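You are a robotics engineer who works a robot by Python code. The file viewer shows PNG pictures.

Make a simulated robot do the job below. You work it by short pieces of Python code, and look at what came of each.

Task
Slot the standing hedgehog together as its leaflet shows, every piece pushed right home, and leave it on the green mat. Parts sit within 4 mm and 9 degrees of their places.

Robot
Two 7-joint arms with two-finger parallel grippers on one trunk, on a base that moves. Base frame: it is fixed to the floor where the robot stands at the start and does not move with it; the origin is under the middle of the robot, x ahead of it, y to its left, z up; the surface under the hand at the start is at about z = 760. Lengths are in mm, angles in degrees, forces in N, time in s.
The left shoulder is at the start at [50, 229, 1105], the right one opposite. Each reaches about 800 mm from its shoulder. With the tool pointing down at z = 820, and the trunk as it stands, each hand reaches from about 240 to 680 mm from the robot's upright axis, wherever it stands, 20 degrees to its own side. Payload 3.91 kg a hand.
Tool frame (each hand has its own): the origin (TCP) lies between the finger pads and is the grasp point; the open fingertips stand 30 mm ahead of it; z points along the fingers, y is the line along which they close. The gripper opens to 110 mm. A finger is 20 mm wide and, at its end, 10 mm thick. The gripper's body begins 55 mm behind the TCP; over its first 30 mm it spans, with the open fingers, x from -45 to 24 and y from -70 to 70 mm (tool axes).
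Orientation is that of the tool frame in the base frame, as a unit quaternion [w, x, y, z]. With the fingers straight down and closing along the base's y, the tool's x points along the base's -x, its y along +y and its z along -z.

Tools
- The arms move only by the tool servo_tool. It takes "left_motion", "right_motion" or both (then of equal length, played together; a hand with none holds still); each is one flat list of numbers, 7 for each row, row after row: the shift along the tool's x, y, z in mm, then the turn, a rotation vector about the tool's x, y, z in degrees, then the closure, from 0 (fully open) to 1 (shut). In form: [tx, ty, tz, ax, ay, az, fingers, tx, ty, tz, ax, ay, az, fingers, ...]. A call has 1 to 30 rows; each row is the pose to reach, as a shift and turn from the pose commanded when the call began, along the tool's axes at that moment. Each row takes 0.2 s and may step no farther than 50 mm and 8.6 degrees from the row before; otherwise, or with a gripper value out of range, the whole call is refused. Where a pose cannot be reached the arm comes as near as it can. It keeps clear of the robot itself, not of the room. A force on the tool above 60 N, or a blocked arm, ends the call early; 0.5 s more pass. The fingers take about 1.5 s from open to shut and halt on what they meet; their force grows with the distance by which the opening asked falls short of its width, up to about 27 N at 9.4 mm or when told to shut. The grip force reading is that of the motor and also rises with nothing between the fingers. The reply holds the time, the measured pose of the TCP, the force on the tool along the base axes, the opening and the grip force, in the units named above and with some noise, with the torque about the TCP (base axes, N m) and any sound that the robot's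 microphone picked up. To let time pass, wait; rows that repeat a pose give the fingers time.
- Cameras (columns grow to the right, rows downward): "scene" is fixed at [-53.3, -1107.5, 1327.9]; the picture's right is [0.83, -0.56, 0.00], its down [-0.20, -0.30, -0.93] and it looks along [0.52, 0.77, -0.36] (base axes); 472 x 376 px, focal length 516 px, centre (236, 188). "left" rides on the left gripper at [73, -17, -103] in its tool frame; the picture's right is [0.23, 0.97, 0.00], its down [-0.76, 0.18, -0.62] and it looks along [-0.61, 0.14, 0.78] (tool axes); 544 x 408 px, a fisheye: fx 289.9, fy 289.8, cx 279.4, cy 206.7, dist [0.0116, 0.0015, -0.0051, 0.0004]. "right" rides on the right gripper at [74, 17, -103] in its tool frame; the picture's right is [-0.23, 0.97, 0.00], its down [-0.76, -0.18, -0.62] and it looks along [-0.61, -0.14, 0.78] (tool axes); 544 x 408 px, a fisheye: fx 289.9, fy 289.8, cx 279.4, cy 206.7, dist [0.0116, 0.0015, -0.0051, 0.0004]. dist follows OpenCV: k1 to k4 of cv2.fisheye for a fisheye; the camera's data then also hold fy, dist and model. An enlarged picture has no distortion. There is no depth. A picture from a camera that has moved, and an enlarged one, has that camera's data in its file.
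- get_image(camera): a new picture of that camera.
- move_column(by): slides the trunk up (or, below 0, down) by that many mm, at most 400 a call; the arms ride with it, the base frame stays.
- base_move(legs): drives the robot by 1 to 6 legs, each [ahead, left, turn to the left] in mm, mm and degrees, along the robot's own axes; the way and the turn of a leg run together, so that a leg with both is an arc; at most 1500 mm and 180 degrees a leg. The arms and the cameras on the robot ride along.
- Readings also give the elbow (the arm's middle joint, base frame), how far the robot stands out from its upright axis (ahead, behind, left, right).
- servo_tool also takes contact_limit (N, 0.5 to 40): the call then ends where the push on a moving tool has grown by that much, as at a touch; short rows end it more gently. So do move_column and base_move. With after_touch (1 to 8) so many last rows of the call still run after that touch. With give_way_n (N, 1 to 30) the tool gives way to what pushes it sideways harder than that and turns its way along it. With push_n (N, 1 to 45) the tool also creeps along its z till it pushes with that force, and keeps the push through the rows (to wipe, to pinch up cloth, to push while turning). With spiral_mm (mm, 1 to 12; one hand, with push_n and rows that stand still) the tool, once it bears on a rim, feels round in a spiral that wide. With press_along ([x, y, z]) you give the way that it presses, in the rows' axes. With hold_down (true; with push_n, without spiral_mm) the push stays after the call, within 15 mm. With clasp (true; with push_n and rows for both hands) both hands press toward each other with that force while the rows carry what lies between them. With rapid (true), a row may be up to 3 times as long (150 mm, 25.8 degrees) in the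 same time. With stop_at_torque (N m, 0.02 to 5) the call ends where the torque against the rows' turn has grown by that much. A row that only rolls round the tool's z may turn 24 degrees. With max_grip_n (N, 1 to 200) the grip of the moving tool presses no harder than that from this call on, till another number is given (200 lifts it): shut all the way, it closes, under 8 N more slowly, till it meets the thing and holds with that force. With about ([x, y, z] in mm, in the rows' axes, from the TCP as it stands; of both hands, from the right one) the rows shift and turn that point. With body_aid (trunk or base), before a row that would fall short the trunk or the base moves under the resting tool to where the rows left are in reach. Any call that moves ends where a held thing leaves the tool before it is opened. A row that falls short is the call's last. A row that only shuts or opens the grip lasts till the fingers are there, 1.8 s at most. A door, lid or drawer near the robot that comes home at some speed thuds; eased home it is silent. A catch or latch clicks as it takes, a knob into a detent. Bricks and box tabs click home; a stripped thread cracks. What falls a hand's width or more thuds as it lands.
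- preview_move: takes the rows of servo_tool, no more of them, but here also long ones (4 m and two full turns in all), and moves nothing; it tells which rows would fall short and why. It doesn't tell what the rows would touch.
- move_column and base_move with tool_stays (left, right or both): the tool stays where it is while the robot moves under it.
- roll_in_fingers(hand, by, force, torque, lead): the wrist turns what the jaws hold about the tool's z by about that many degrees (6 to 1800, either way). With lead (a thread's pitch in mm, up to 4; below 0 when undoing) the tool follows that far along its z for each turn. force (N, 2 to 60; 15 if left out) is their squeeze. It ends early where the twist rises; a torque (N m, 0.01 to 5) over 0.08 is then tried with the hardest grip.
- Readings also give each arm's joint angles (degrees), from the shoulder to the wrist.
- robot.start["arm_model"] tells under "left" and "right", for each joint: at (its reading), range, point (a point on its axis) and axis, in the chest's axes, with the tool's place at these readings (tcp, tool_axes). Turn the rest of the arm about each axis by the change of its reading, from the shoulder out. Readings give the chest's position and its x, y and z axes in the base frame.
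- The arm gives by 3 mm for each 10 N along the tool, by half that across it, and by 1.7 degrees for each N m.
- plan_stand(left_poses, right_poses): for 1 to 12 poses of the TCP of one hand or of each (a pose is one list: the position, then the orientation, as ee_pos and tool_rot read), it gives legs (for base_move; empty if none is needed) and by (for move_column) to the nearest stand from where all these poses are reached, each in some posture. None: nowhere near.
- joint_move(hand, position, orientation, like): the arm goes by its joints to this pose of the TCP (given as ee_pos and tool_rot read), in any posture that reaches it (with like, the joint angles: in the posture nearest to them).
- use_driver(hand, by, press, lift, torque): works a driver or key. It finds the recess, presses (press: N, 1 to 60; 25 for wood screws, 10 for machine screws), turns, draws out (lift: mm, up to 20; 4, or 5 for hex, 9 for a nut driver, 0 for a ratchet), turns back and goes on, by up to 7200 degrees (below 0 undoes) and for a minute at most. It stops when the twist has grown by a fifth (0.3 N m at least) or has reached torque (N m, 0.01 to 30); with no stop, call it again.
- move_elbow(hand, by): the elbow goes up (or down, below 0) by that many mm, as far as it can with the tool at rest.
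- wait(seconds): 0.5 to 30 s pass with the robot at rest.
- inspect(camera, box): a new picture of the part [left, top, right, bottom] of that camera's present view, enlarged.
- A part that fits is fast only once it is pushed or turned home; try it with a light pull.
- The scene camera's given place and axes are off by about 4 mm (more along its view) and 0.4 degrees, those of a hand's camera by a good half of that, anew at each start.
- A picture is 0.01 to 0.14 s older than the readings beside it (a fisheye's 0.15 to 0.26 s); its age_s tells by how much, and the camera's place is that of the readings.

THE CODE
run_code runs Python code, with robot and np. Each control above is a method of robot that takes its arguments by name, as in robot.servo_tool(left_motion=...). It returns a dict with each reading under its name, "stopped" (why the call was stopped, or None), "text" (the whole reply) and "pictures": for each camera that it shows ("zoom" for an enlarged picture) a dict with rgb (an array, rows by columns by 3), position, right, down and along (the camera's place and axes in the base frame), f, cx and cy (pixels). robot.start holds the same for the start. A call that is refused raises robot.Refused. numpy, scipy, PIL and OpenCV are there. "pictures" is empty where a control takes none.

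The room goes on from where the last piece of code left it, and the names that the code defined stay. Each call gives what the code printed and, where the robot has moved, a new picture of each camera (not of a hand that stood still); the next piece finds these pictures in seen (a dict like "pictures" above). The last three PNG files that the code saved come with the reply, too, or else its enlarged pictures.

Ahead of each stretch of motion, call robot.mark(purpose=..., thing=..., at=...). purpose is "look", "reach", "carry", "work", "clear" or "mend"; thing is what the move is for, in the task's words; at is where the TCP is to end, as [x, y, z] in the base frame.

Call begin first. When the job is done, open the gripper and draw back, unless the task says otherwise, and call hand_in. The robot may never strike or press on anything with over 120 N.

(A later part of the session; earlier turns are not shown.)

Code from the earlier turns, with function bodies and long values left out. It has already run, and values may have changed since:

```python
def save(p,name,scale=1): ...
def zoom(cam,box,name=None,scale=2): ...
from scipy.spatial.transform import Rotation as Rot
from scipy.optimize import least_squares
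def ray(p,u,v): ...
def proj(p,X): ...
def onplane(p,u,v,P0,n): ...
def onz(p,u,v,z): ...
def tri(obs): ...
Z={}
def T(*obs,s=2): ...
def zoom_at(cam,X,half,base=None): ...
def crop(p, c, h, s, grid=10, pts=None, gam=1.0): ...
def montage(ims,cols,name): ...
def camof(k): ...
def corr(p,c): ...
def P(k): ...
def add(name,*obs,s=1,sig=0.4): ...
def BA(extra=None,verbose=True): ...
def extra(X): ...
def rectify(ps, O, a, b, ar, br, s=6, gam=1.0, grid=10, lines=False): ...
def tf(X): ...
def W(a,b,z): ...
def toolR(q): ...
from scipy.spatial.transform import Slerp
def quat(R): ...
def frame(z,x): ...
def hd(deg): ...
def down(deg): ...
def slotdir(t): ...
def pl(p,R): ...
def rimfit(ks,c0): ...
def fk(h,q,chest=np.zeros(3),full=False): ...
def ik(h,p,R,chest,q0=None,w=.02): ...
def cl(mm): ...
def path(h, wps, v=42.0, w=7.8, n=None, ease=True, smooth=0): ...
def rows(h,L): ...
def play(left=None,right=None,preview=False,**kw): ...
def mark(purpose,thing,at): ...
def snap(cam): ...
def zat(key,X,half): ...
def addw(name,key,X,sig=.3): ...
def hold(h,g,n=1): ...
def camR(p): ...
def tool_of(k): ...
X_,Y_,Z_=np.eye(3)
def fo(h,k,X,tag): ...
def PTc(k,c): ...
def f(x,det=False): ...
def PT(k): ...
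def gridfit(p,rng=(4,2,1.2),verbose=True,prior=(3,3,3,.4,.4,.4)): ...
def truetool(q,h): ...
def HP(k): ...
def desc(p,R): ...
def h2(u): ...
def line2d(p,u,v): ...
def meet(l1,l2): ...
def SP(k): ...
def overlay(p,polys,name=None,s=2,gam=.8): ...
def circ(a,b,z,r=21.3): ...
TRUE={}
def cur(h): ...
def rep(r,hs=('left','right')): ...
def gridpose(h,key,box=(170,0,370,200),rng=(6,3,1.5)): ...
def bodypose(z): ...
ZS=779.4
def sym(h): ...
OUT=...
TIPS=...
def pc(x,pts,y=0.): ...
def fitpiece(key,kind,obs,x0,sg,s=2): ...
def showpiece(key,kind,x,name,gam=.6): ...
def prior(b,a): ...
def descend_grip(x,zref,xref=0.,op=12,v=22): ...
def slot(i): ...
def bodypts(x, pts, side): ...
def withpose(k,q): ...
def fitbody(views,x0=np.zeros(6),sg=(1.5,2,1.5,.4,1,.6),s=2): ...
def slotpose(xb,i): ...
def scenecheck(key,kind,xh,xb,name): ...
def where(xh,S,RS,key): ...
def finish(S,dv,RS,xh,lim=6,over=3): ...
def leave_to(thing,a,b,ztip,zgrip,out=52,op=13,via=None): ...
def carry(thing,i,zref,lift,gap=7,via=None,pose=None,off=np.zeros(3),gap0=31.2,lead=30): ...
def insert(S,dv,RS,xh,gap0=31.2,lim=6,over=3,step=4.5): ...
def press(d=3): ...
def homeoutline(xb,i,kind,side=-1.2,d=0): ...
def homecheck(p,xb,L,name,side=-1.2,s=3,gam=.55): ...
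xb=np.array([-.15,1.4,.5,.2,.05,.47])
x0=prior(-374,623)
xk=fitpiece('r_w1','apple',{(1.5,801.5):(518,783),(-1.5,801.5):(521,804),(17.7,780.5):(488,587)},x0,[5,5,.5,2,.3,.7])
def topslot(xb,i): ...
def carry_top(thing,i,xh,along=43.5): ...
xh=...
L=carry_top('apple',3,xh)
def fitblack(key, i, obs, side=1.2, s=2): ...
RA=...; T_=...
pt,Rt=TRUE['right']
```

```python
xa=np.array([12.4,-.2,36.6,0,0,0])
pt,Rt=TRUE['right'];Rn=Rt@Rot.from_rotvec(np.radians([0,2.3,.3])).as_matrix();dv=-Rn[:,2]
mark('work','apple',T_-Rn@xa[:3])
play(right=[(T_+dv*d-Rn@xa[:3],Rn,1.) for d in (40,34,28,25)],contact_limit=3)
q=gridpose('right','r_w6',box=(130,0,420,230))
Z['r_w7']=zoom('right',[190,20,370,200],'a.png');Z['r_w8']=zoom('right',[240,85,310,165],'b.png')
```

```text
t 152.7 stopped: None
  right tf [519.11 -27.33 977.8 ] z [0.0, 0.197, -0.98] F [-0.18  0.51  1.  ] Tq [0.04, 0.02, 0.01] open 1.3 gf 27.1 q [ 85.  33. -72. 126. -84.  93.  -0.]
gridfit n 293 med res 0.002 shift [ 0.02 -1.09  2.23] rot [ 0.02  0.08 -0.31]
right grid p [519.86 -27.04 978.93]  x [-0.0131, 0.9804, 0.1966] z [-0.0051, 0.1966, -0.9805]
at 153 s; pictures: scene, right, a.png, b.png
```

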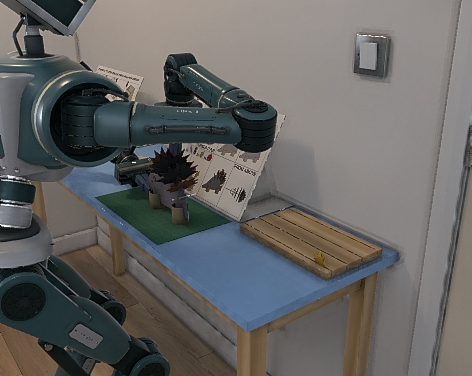

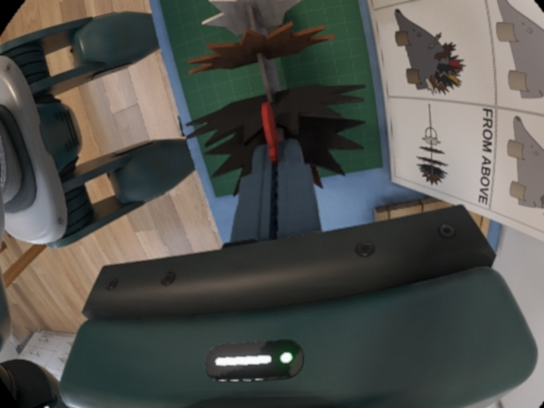

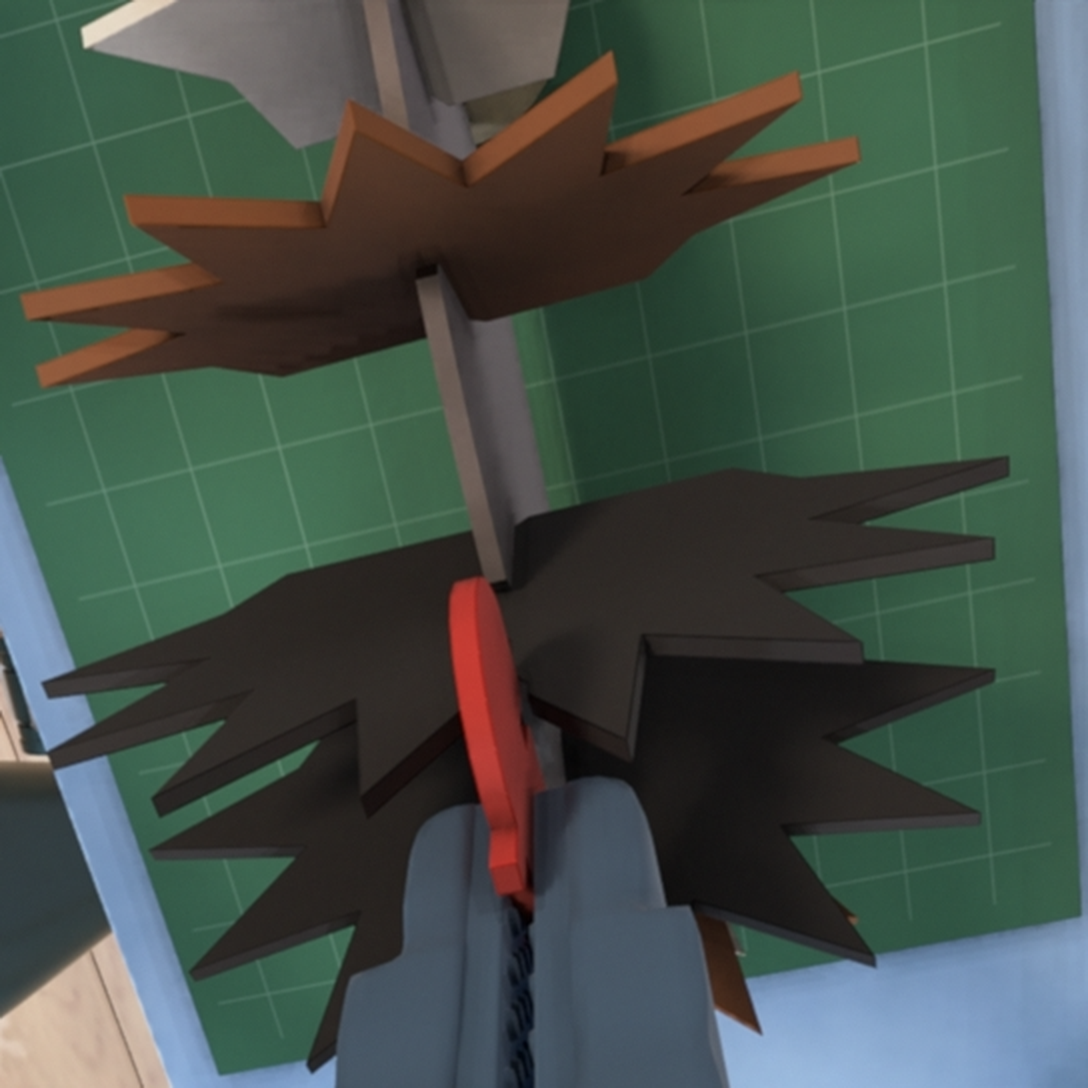

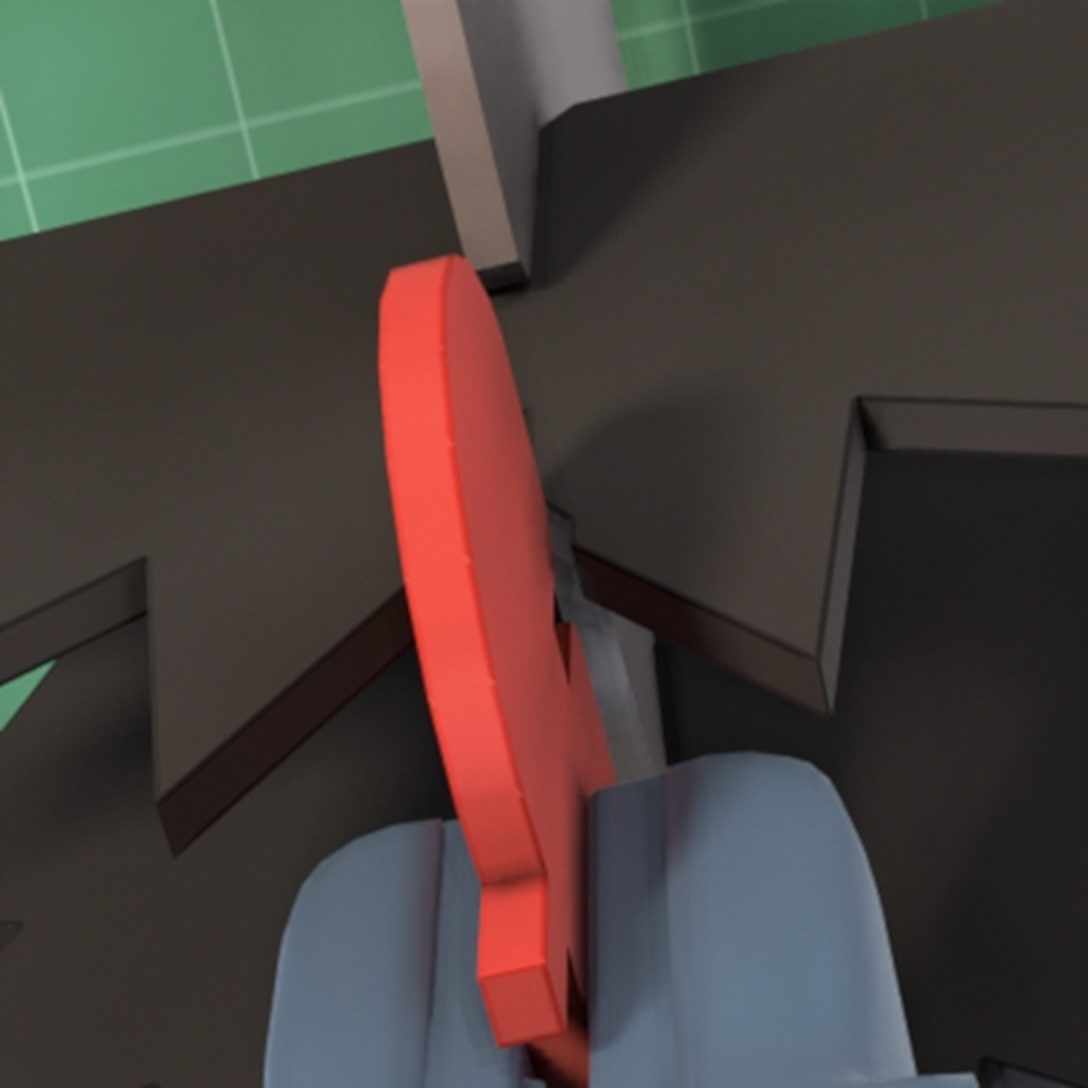

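```python
T_,dv,RA=fitblack('r_w7',3,{0:(43,683),1:(47,752),2:(152,799),3:(361,798),4:(628,737),5:(862,643),6:(993,537),7:(1008,457),(-16.5,816):(644,635),(16.5,816):(355,701)})
pt,Rt=TRUE['right'];print('top slot bottom in tool',Rt.T@(T_-pt),np.degrees(Rot.from_matrix(Rt.T@RA).as_rotvec()))
```

```text
black [-0.25  1.64 -0.23 -2.95 -0.02  0.15] res [-0.2  0.1  0.3  0.  -0.  -0.1 -0.  -0.  -0.   0.3  0.1 -0.1 -0.2  0.1  0.1 -0.  -0.   0.   0.1 -0.1]
top slot bottom in tool [13.95 -1.47 59.04] [-0.17  0.41  0.45]
at 153 s; pictures: none, as the robot has not moved
```

```python
pt,Rt=TRUE['right'];dv=-Rt[:,2]
r=play(right=[(T_+dv*d-Rt@xa[:3],Rt,1.) for d in (22.4,21,18,14,10,6,2,0,-2.5)],contact_limit=4)
q=gridpose('right','r_w9',box=(130,0,420,230));pt,Rt=TRUE['right'];print('top slot bottom in tool',Rt.T@(T_-pt))
Z['r_w10']=zoom('right',[180,20,380,220],'a.png');Z['r_w11']=zoom('right',[235,85,325,185],'b.png');Z['s_w11']=zoom('scene',[140,125,220,205],'c.png')
```

```text
t 155.3 stopped: stopped in row 9 (right hand): the force on the tool changed by as much as was asked; the commanded pose now lies on the row's line, as far along as the tool got
  right tf [518.06 -21.48 954.5 ] z [-0.002, 0.197, -0.98] F [ 0.49 -0.32  1.  ] Tq [0.02, -0.04, -0.02] open 1.3 gf 27.1 q [ 83.  33. -74. 126. -88.  92.  -0.]
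gridfit n 271 med res 0.002 shift [-0.39 -1.54  0.01] rot [ 0.03  0.06 -0.25]
right grid p [518.81 -21.39 956.74]  x [-0.0121, 0.9802, 0.1978] z [-0.0044, 0.1978, -0.9802]
top slot bottom in tool [12.72 -0.6  36.19]
at 155 s; pictures: scene, right, a.png, b.png, c.png
```

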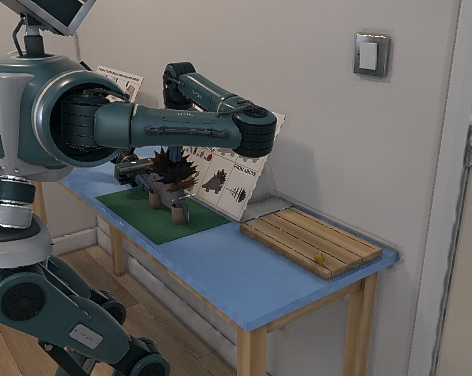

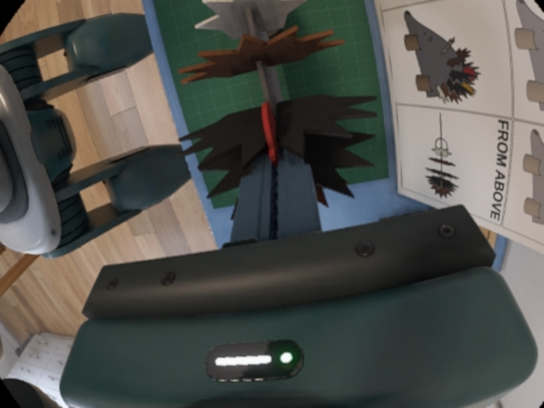

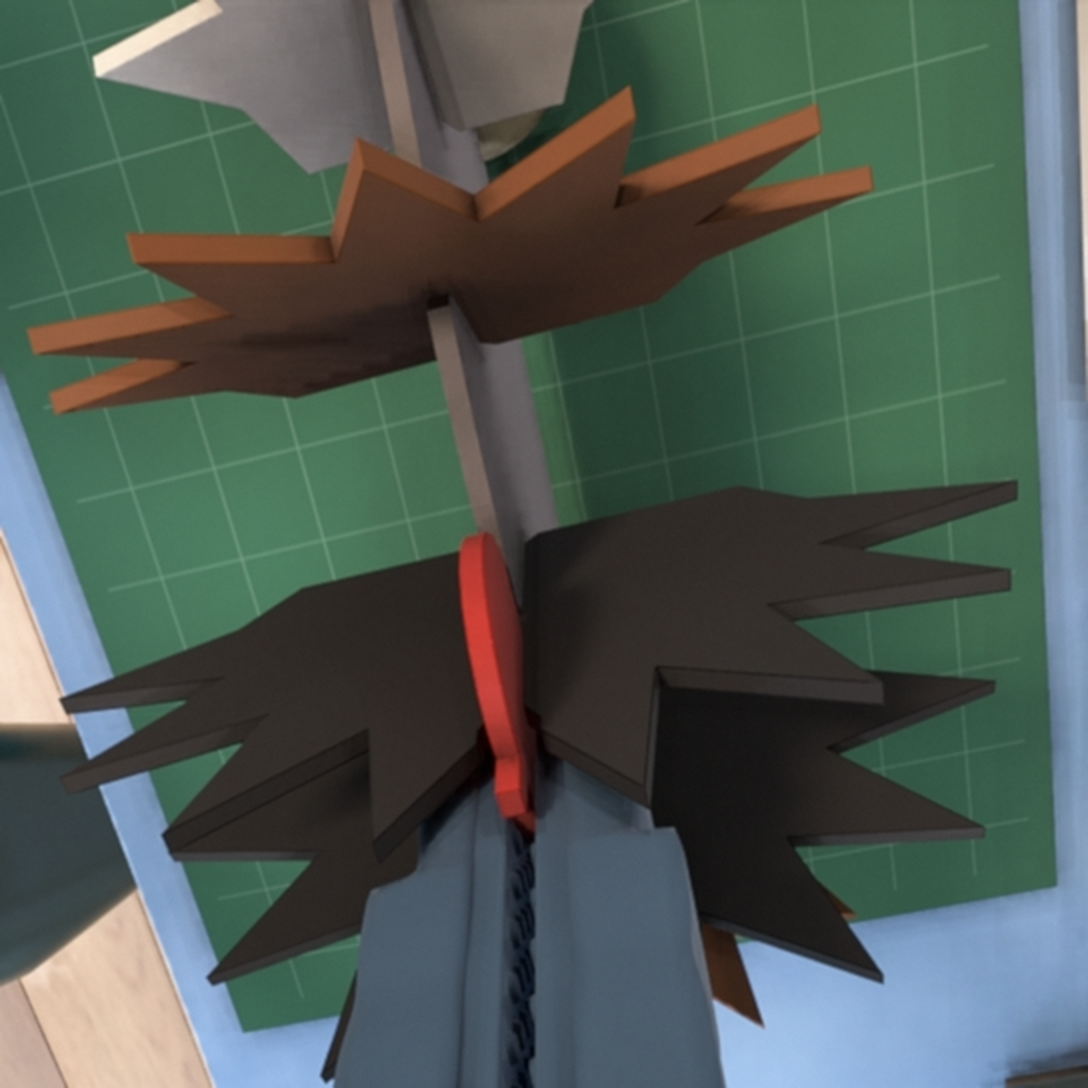

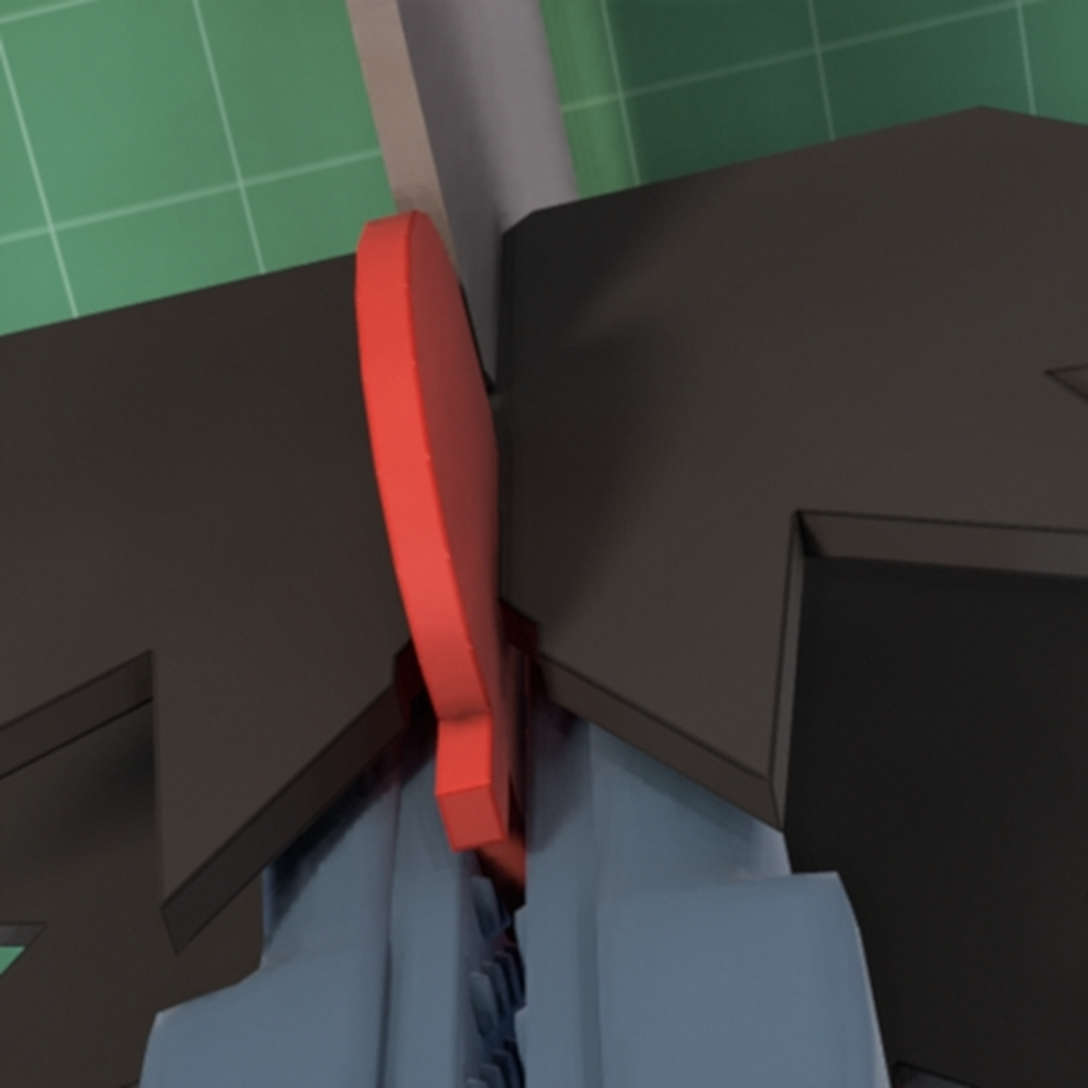

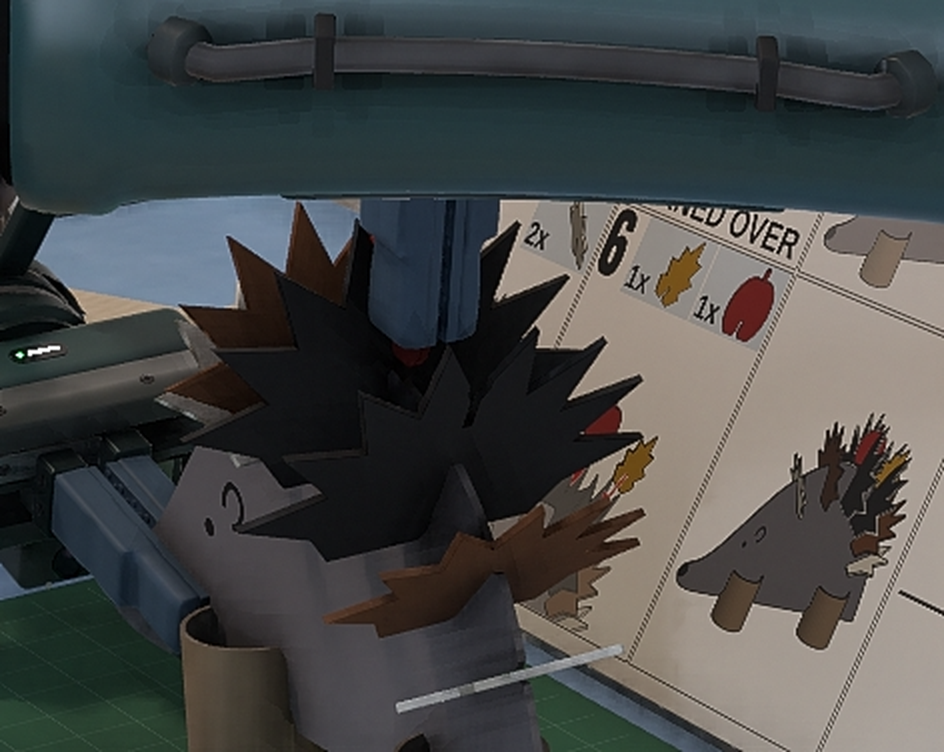

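```python
print(cur('right'), cur('left'))
Z['s_a9']=zoom('scene',[150,130,310,258],'a.png')
```

```text
(array([519.25,   0.92, 956.74]), array([[-0.05,  1.  , -0.01],
       [ 0.98,  0.06,  0.2 ],
       [ 0.2 , -0.  , -0.98]])) (array([510.4, 167.7, 808.8]), array([[ 0.01, -1.  ,  0.04],
       [-0.29, -0.04, -0.96],
       [ 0.96,  0.  , -0.29]]))
at 155 s; pictures: a.png
```

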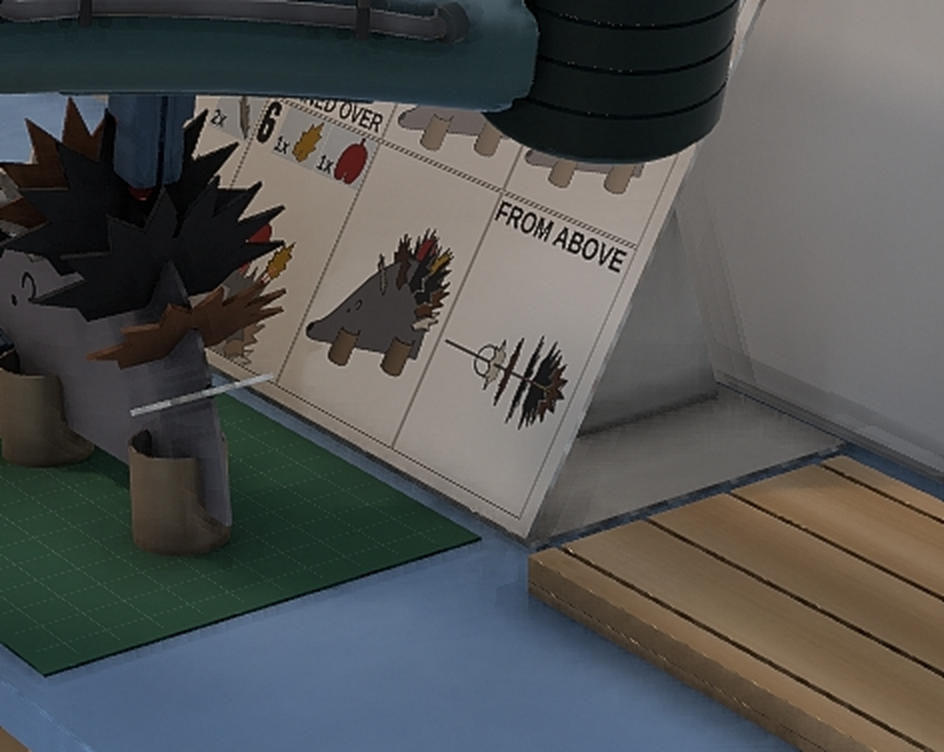

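```python
L=leave_to('leaf',623,-448,808,809,out=55)
print(L is None)
Z['r_x1']=zoom('right',[200,0,360,190],'a.png')
Z['s_x1']=zoom('scene',[110,110,230,230],'b.png')
print(TIPS['leaf'],ZS, OUT.get('leaf'))
```

```text
t 155.8 stopped: None
  right tf [517.96 -21.37 954.5 ] z [-0.002, 0.197, -0.98] F [-0.47  0.62  0.3 ] Tq [0.01, -0.01, 0.0] open 13.3 gf 0.0 q [ 83.  33. -74. 126. -88.  92.  -0.]
t 159.3 stopped: None
  right tf [ 622.53 -450.46  854.  ] z [-0.006, 0.003, -1.0] F [ 0.38 -0.42  0.  ] Tq [-0.02, -0.02, -0.02] open 21.6 gf 0.1 q [ 68.  73. -72.  87. -96.  86. -80.]
True
[(16.8, 784.3), (12.2, 796.5), (0, 807.8), (-12.2, 796.5), (-16.8, 784.3)] 779.4 [(11.2, 775), (16.8, 784.3), (10, 786.5), (12.2, 796.5), (5, 795.4), (0, 807.8), (-5, 795.4), (-12.2, 796.5), (-10, 786.5), (-16.8, 784.3), (-11.2, 775)]
at 159 s; pictures: scene, right, a.png, b.png
```

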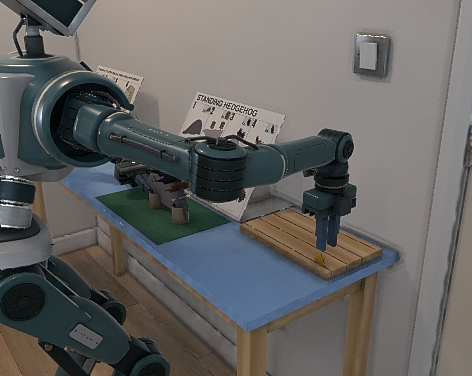

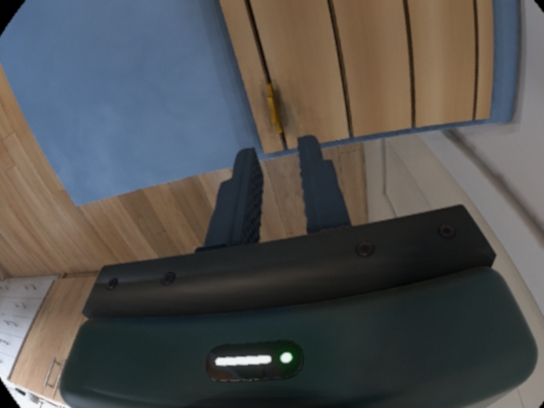

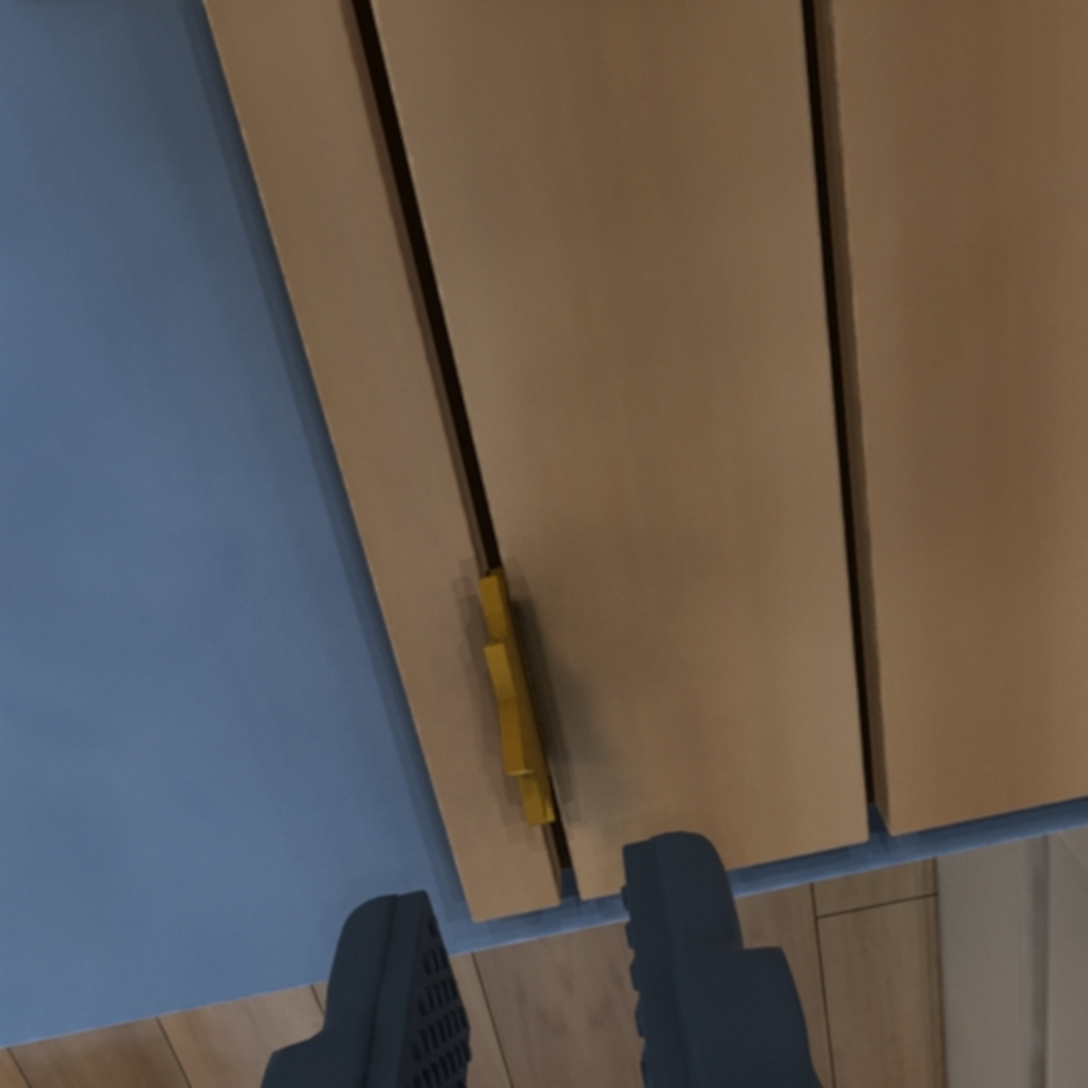

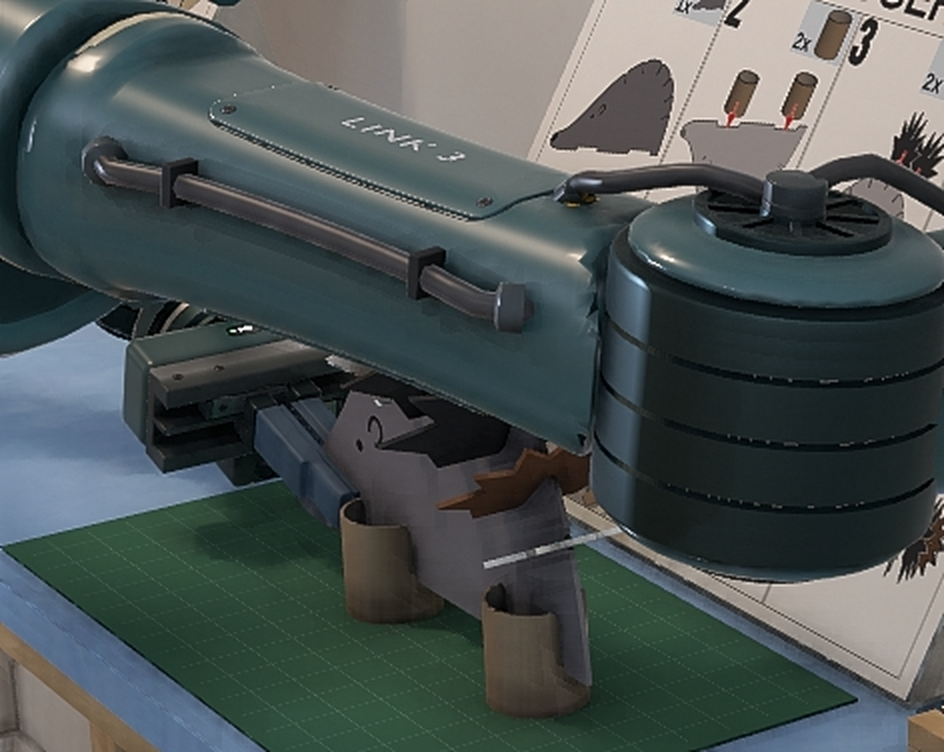

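```python
Z['r_x2']=zoom('right',[235,75,315,155],'a.png')
Z['s_x2']=zoom('scene',[295,225,355,285],'b.png')
x0=prior(-433.5,623);x0[2]+=1;print(x0)
showpiece('r_x2','leaf',x0,'c.png')
```

```text
[16.73  0.9  75.64 -0.32 -0.17  0.05]
at 159 s; pictures: a.png, b.png, c.png
```

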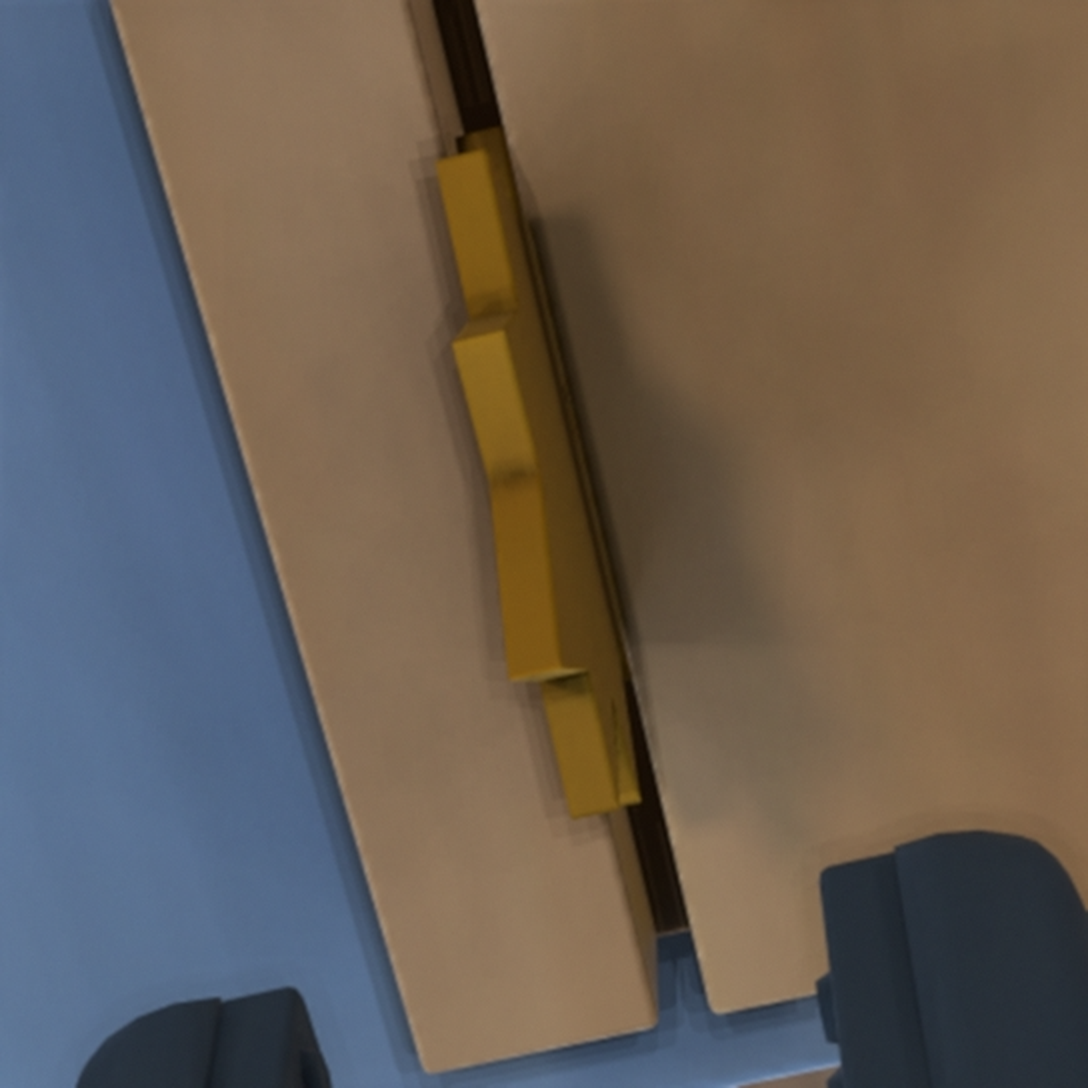

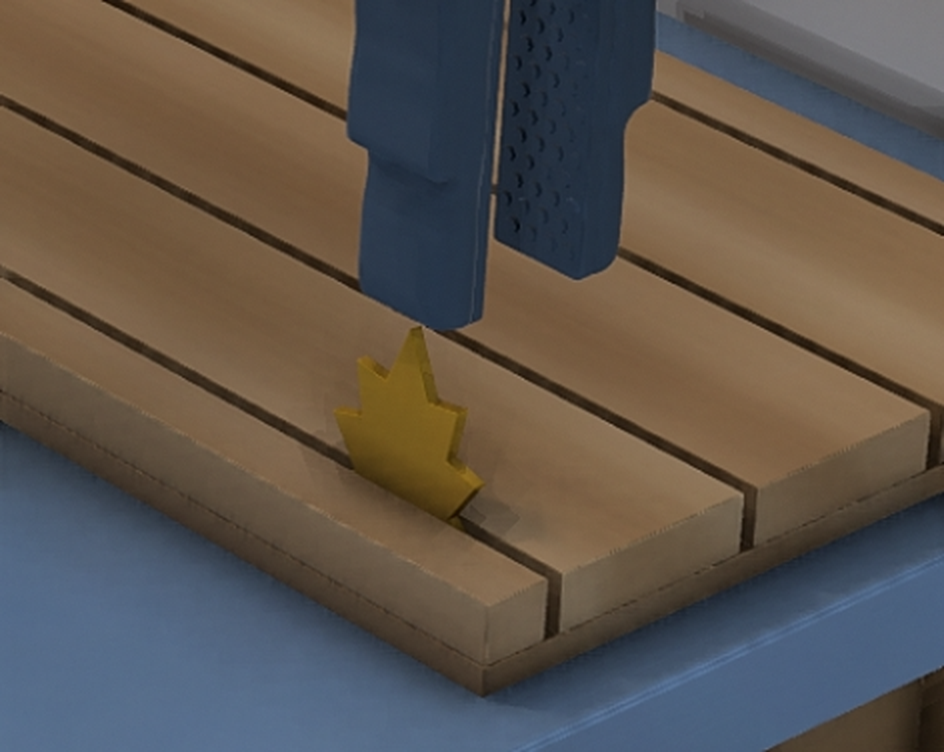

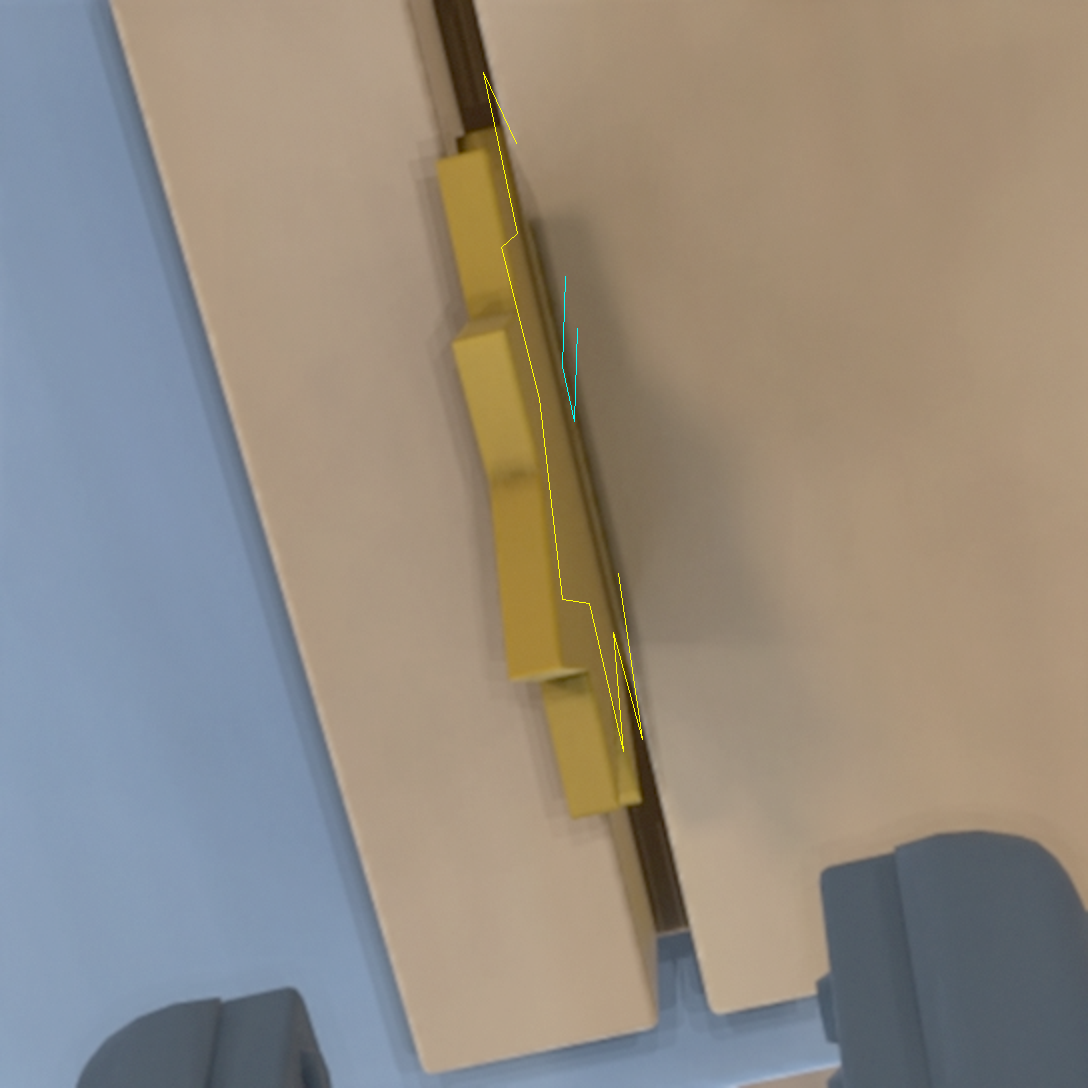

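```python
xk=fitpiece('r_x2','leaf',{0:(484,151),1:(504,331),2:(556,675),3:(619,806),4:(640,801)},x0,[5,5,.5,2,.3,.7])
showpiece('r_x2','leaf',xk,'c.png')
print(xa)
```

```text
piece in tool [13.36  1.28 75.99 -0.78 -0.09  0.19] res [ 0.02 -0.08 -0.18 -0.25  0.09 -0.07  0.04  0.51  0.02 -0.08]
[12.4 -0.2 36.6  0.   0.   0. ]
at 159 s; pictures: c.png
```

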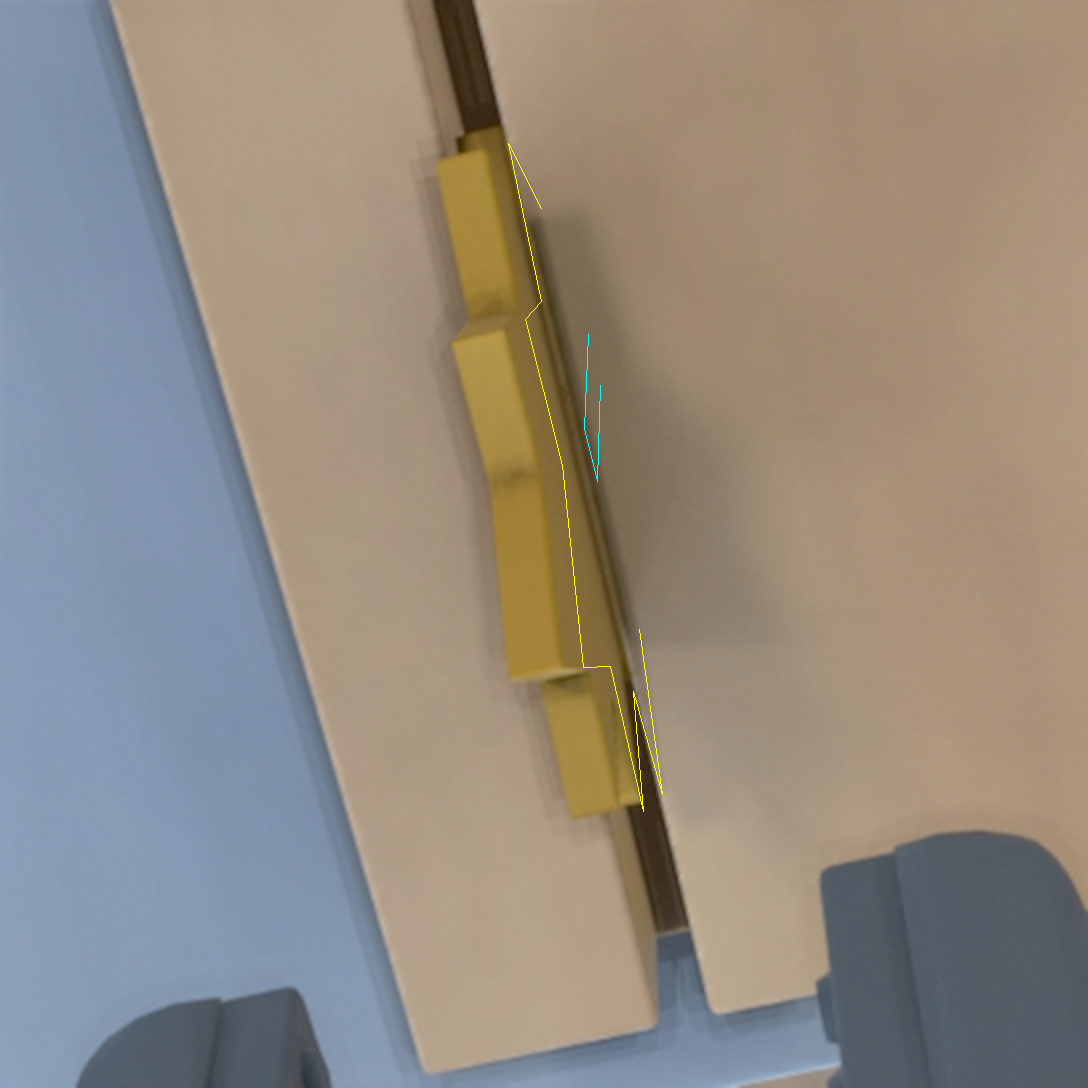

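```python
xk[1]-=1.2
print(topslot(xb,4)[1], tf(topslot(xb,4)[0]), topslot(xb,3)[1], tf(topslot(xb,3)[0]))
descend_grip(xk,30.5,xref=15)
Z['r_x3']=zoom('right',[240,70,340,170],'a.png')
Z['s_x3']=zoom('scene',[295,225,355,285],'b.png')
```

```text
[ 0.02 -0.46  0.89] [517.94 -37.41 904.33] [ 0.01 -0.15  0.99] [517.66  -1.9  923.57]
t 161.2 stopped: None
  right tf [ 622.98 -449.47  809.1 ] z [-0.002, -0.004, -1.0] F [0.32 0.39 0.3 ] Tq [0.01, 0.02, -0.02] open 2.0 gf 27.4 q [ 64.  72. -74.  86. -97.  80. -80.]
at 161 s; pictures: scene, right, a.png, b.png
```

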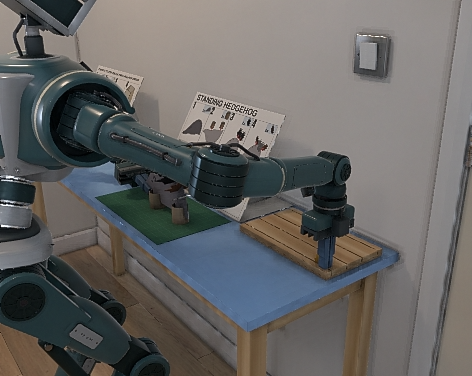

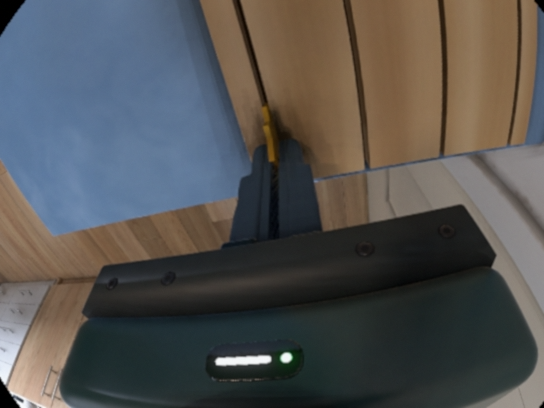

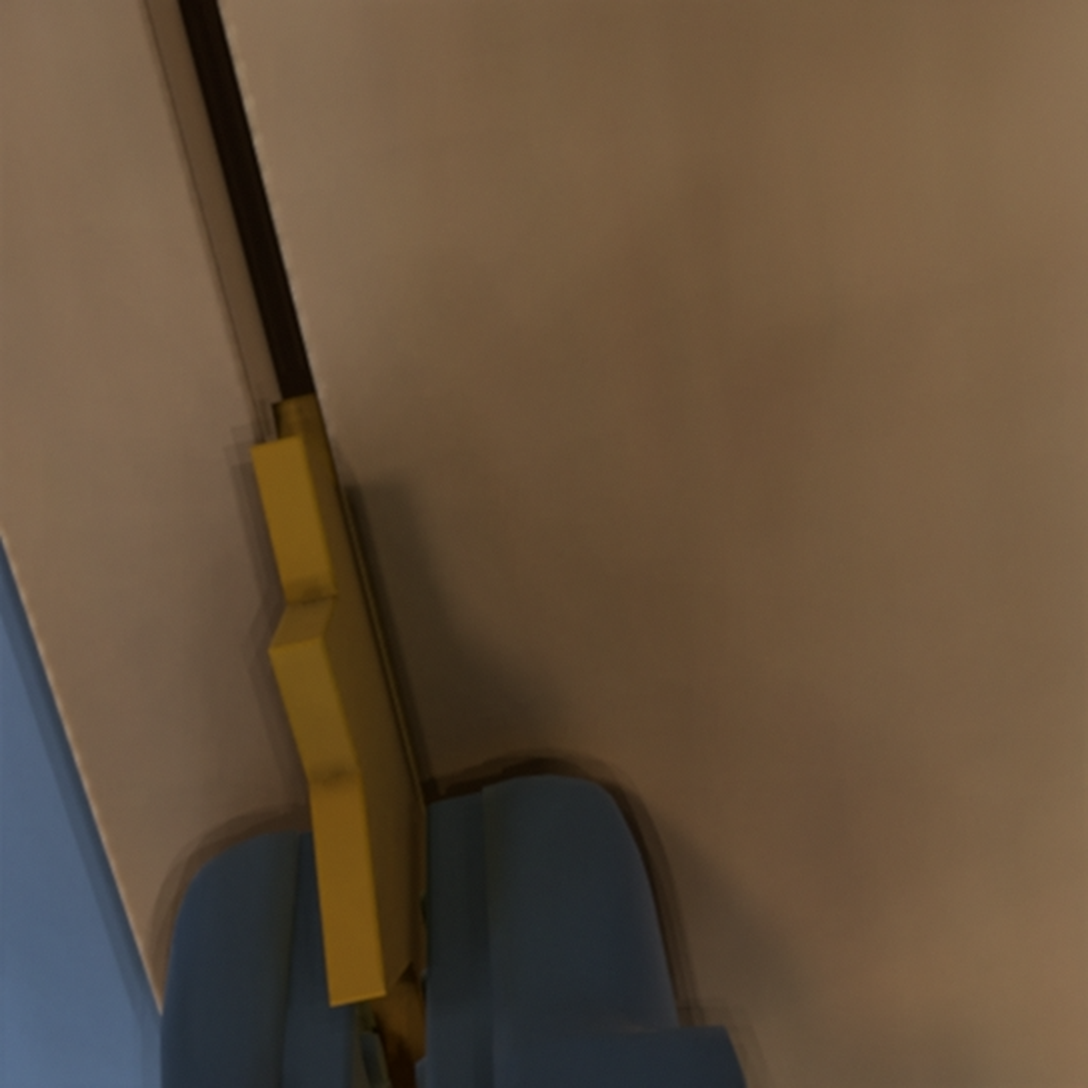

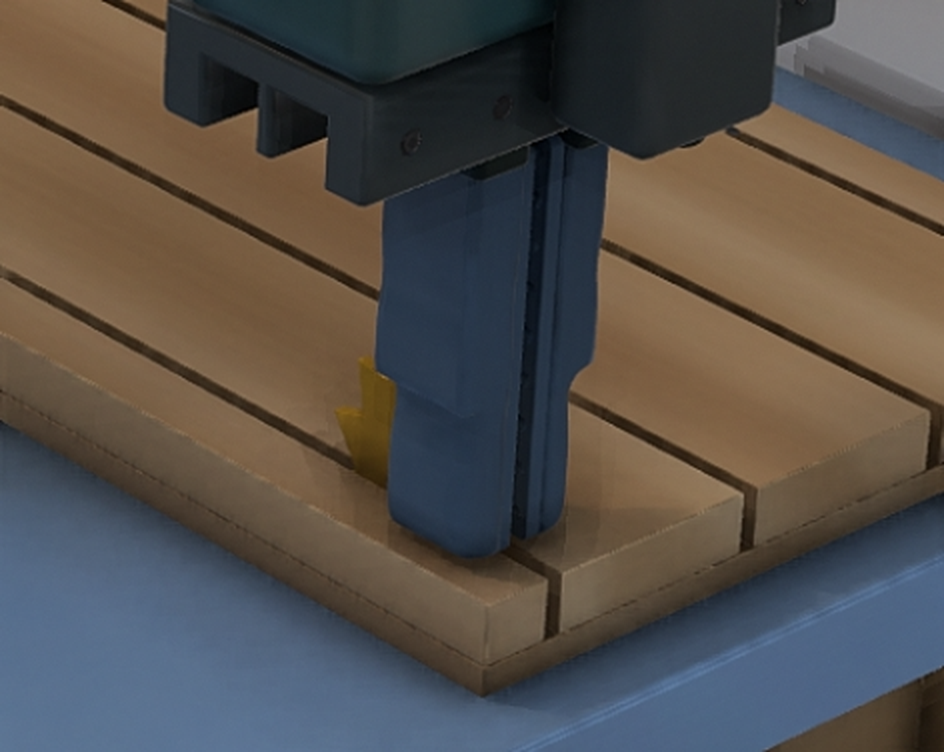

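```python
xh=fitpiece('r_x3','leaf',{0:(276,441),1:(296,644),2:(358,1000)},[13,-.3,30.8,0,0,0],[3,.5,.7,.7,.5,.7])
showpiece('r_x3','leaf',xh,'c.png')
```

```text
piece in tool [14.05 -0.36 30.76  0.01  0.16 -0.03] res [ 0.06  0.15 -0.07 -0.2   0.02  0.05]
at 161 s; pictures: c.png
```

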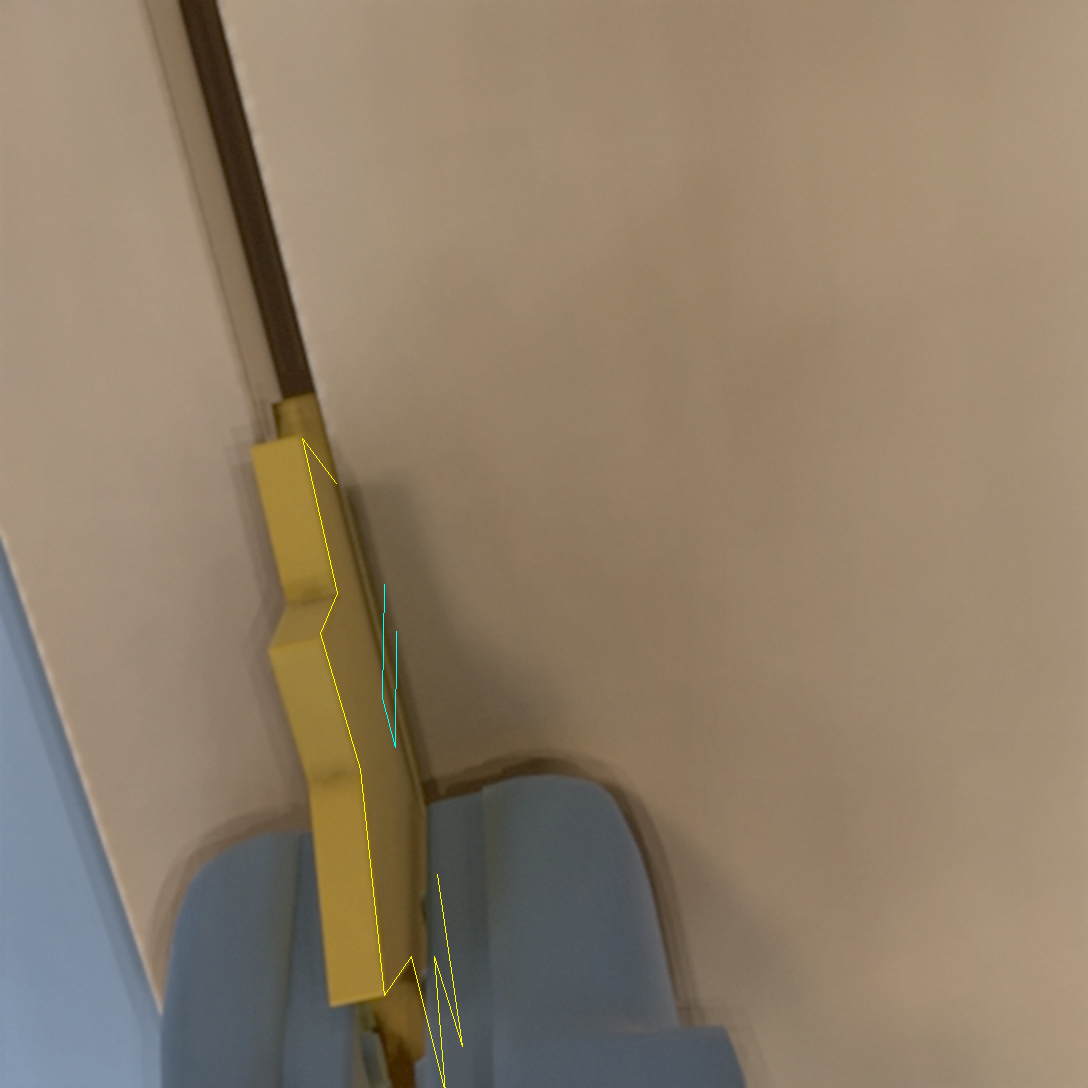

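```python
L=carry_top('leaf',4,xh)
print(L is None)
Z['r_x4']=zoom('right',[220,40,350,170],'a.png')
Z['s_x4']=zoom('scene',[140,120,230,210],'b.png')
```

```text
t 164.5 stopped: None
  right tf [516.47 -83.96 966.  ] z [-0.003, 0.463, -0.886] F [-0.19  0.21 -0.4 ] Tq [0.02, -0.02, 0.01] open 2.0 gf 26.6 q [ 77.  56. -68. 132. -79.  77. -18.]
True
at 165 s; pictures: scene, right, a.png, b.png
```

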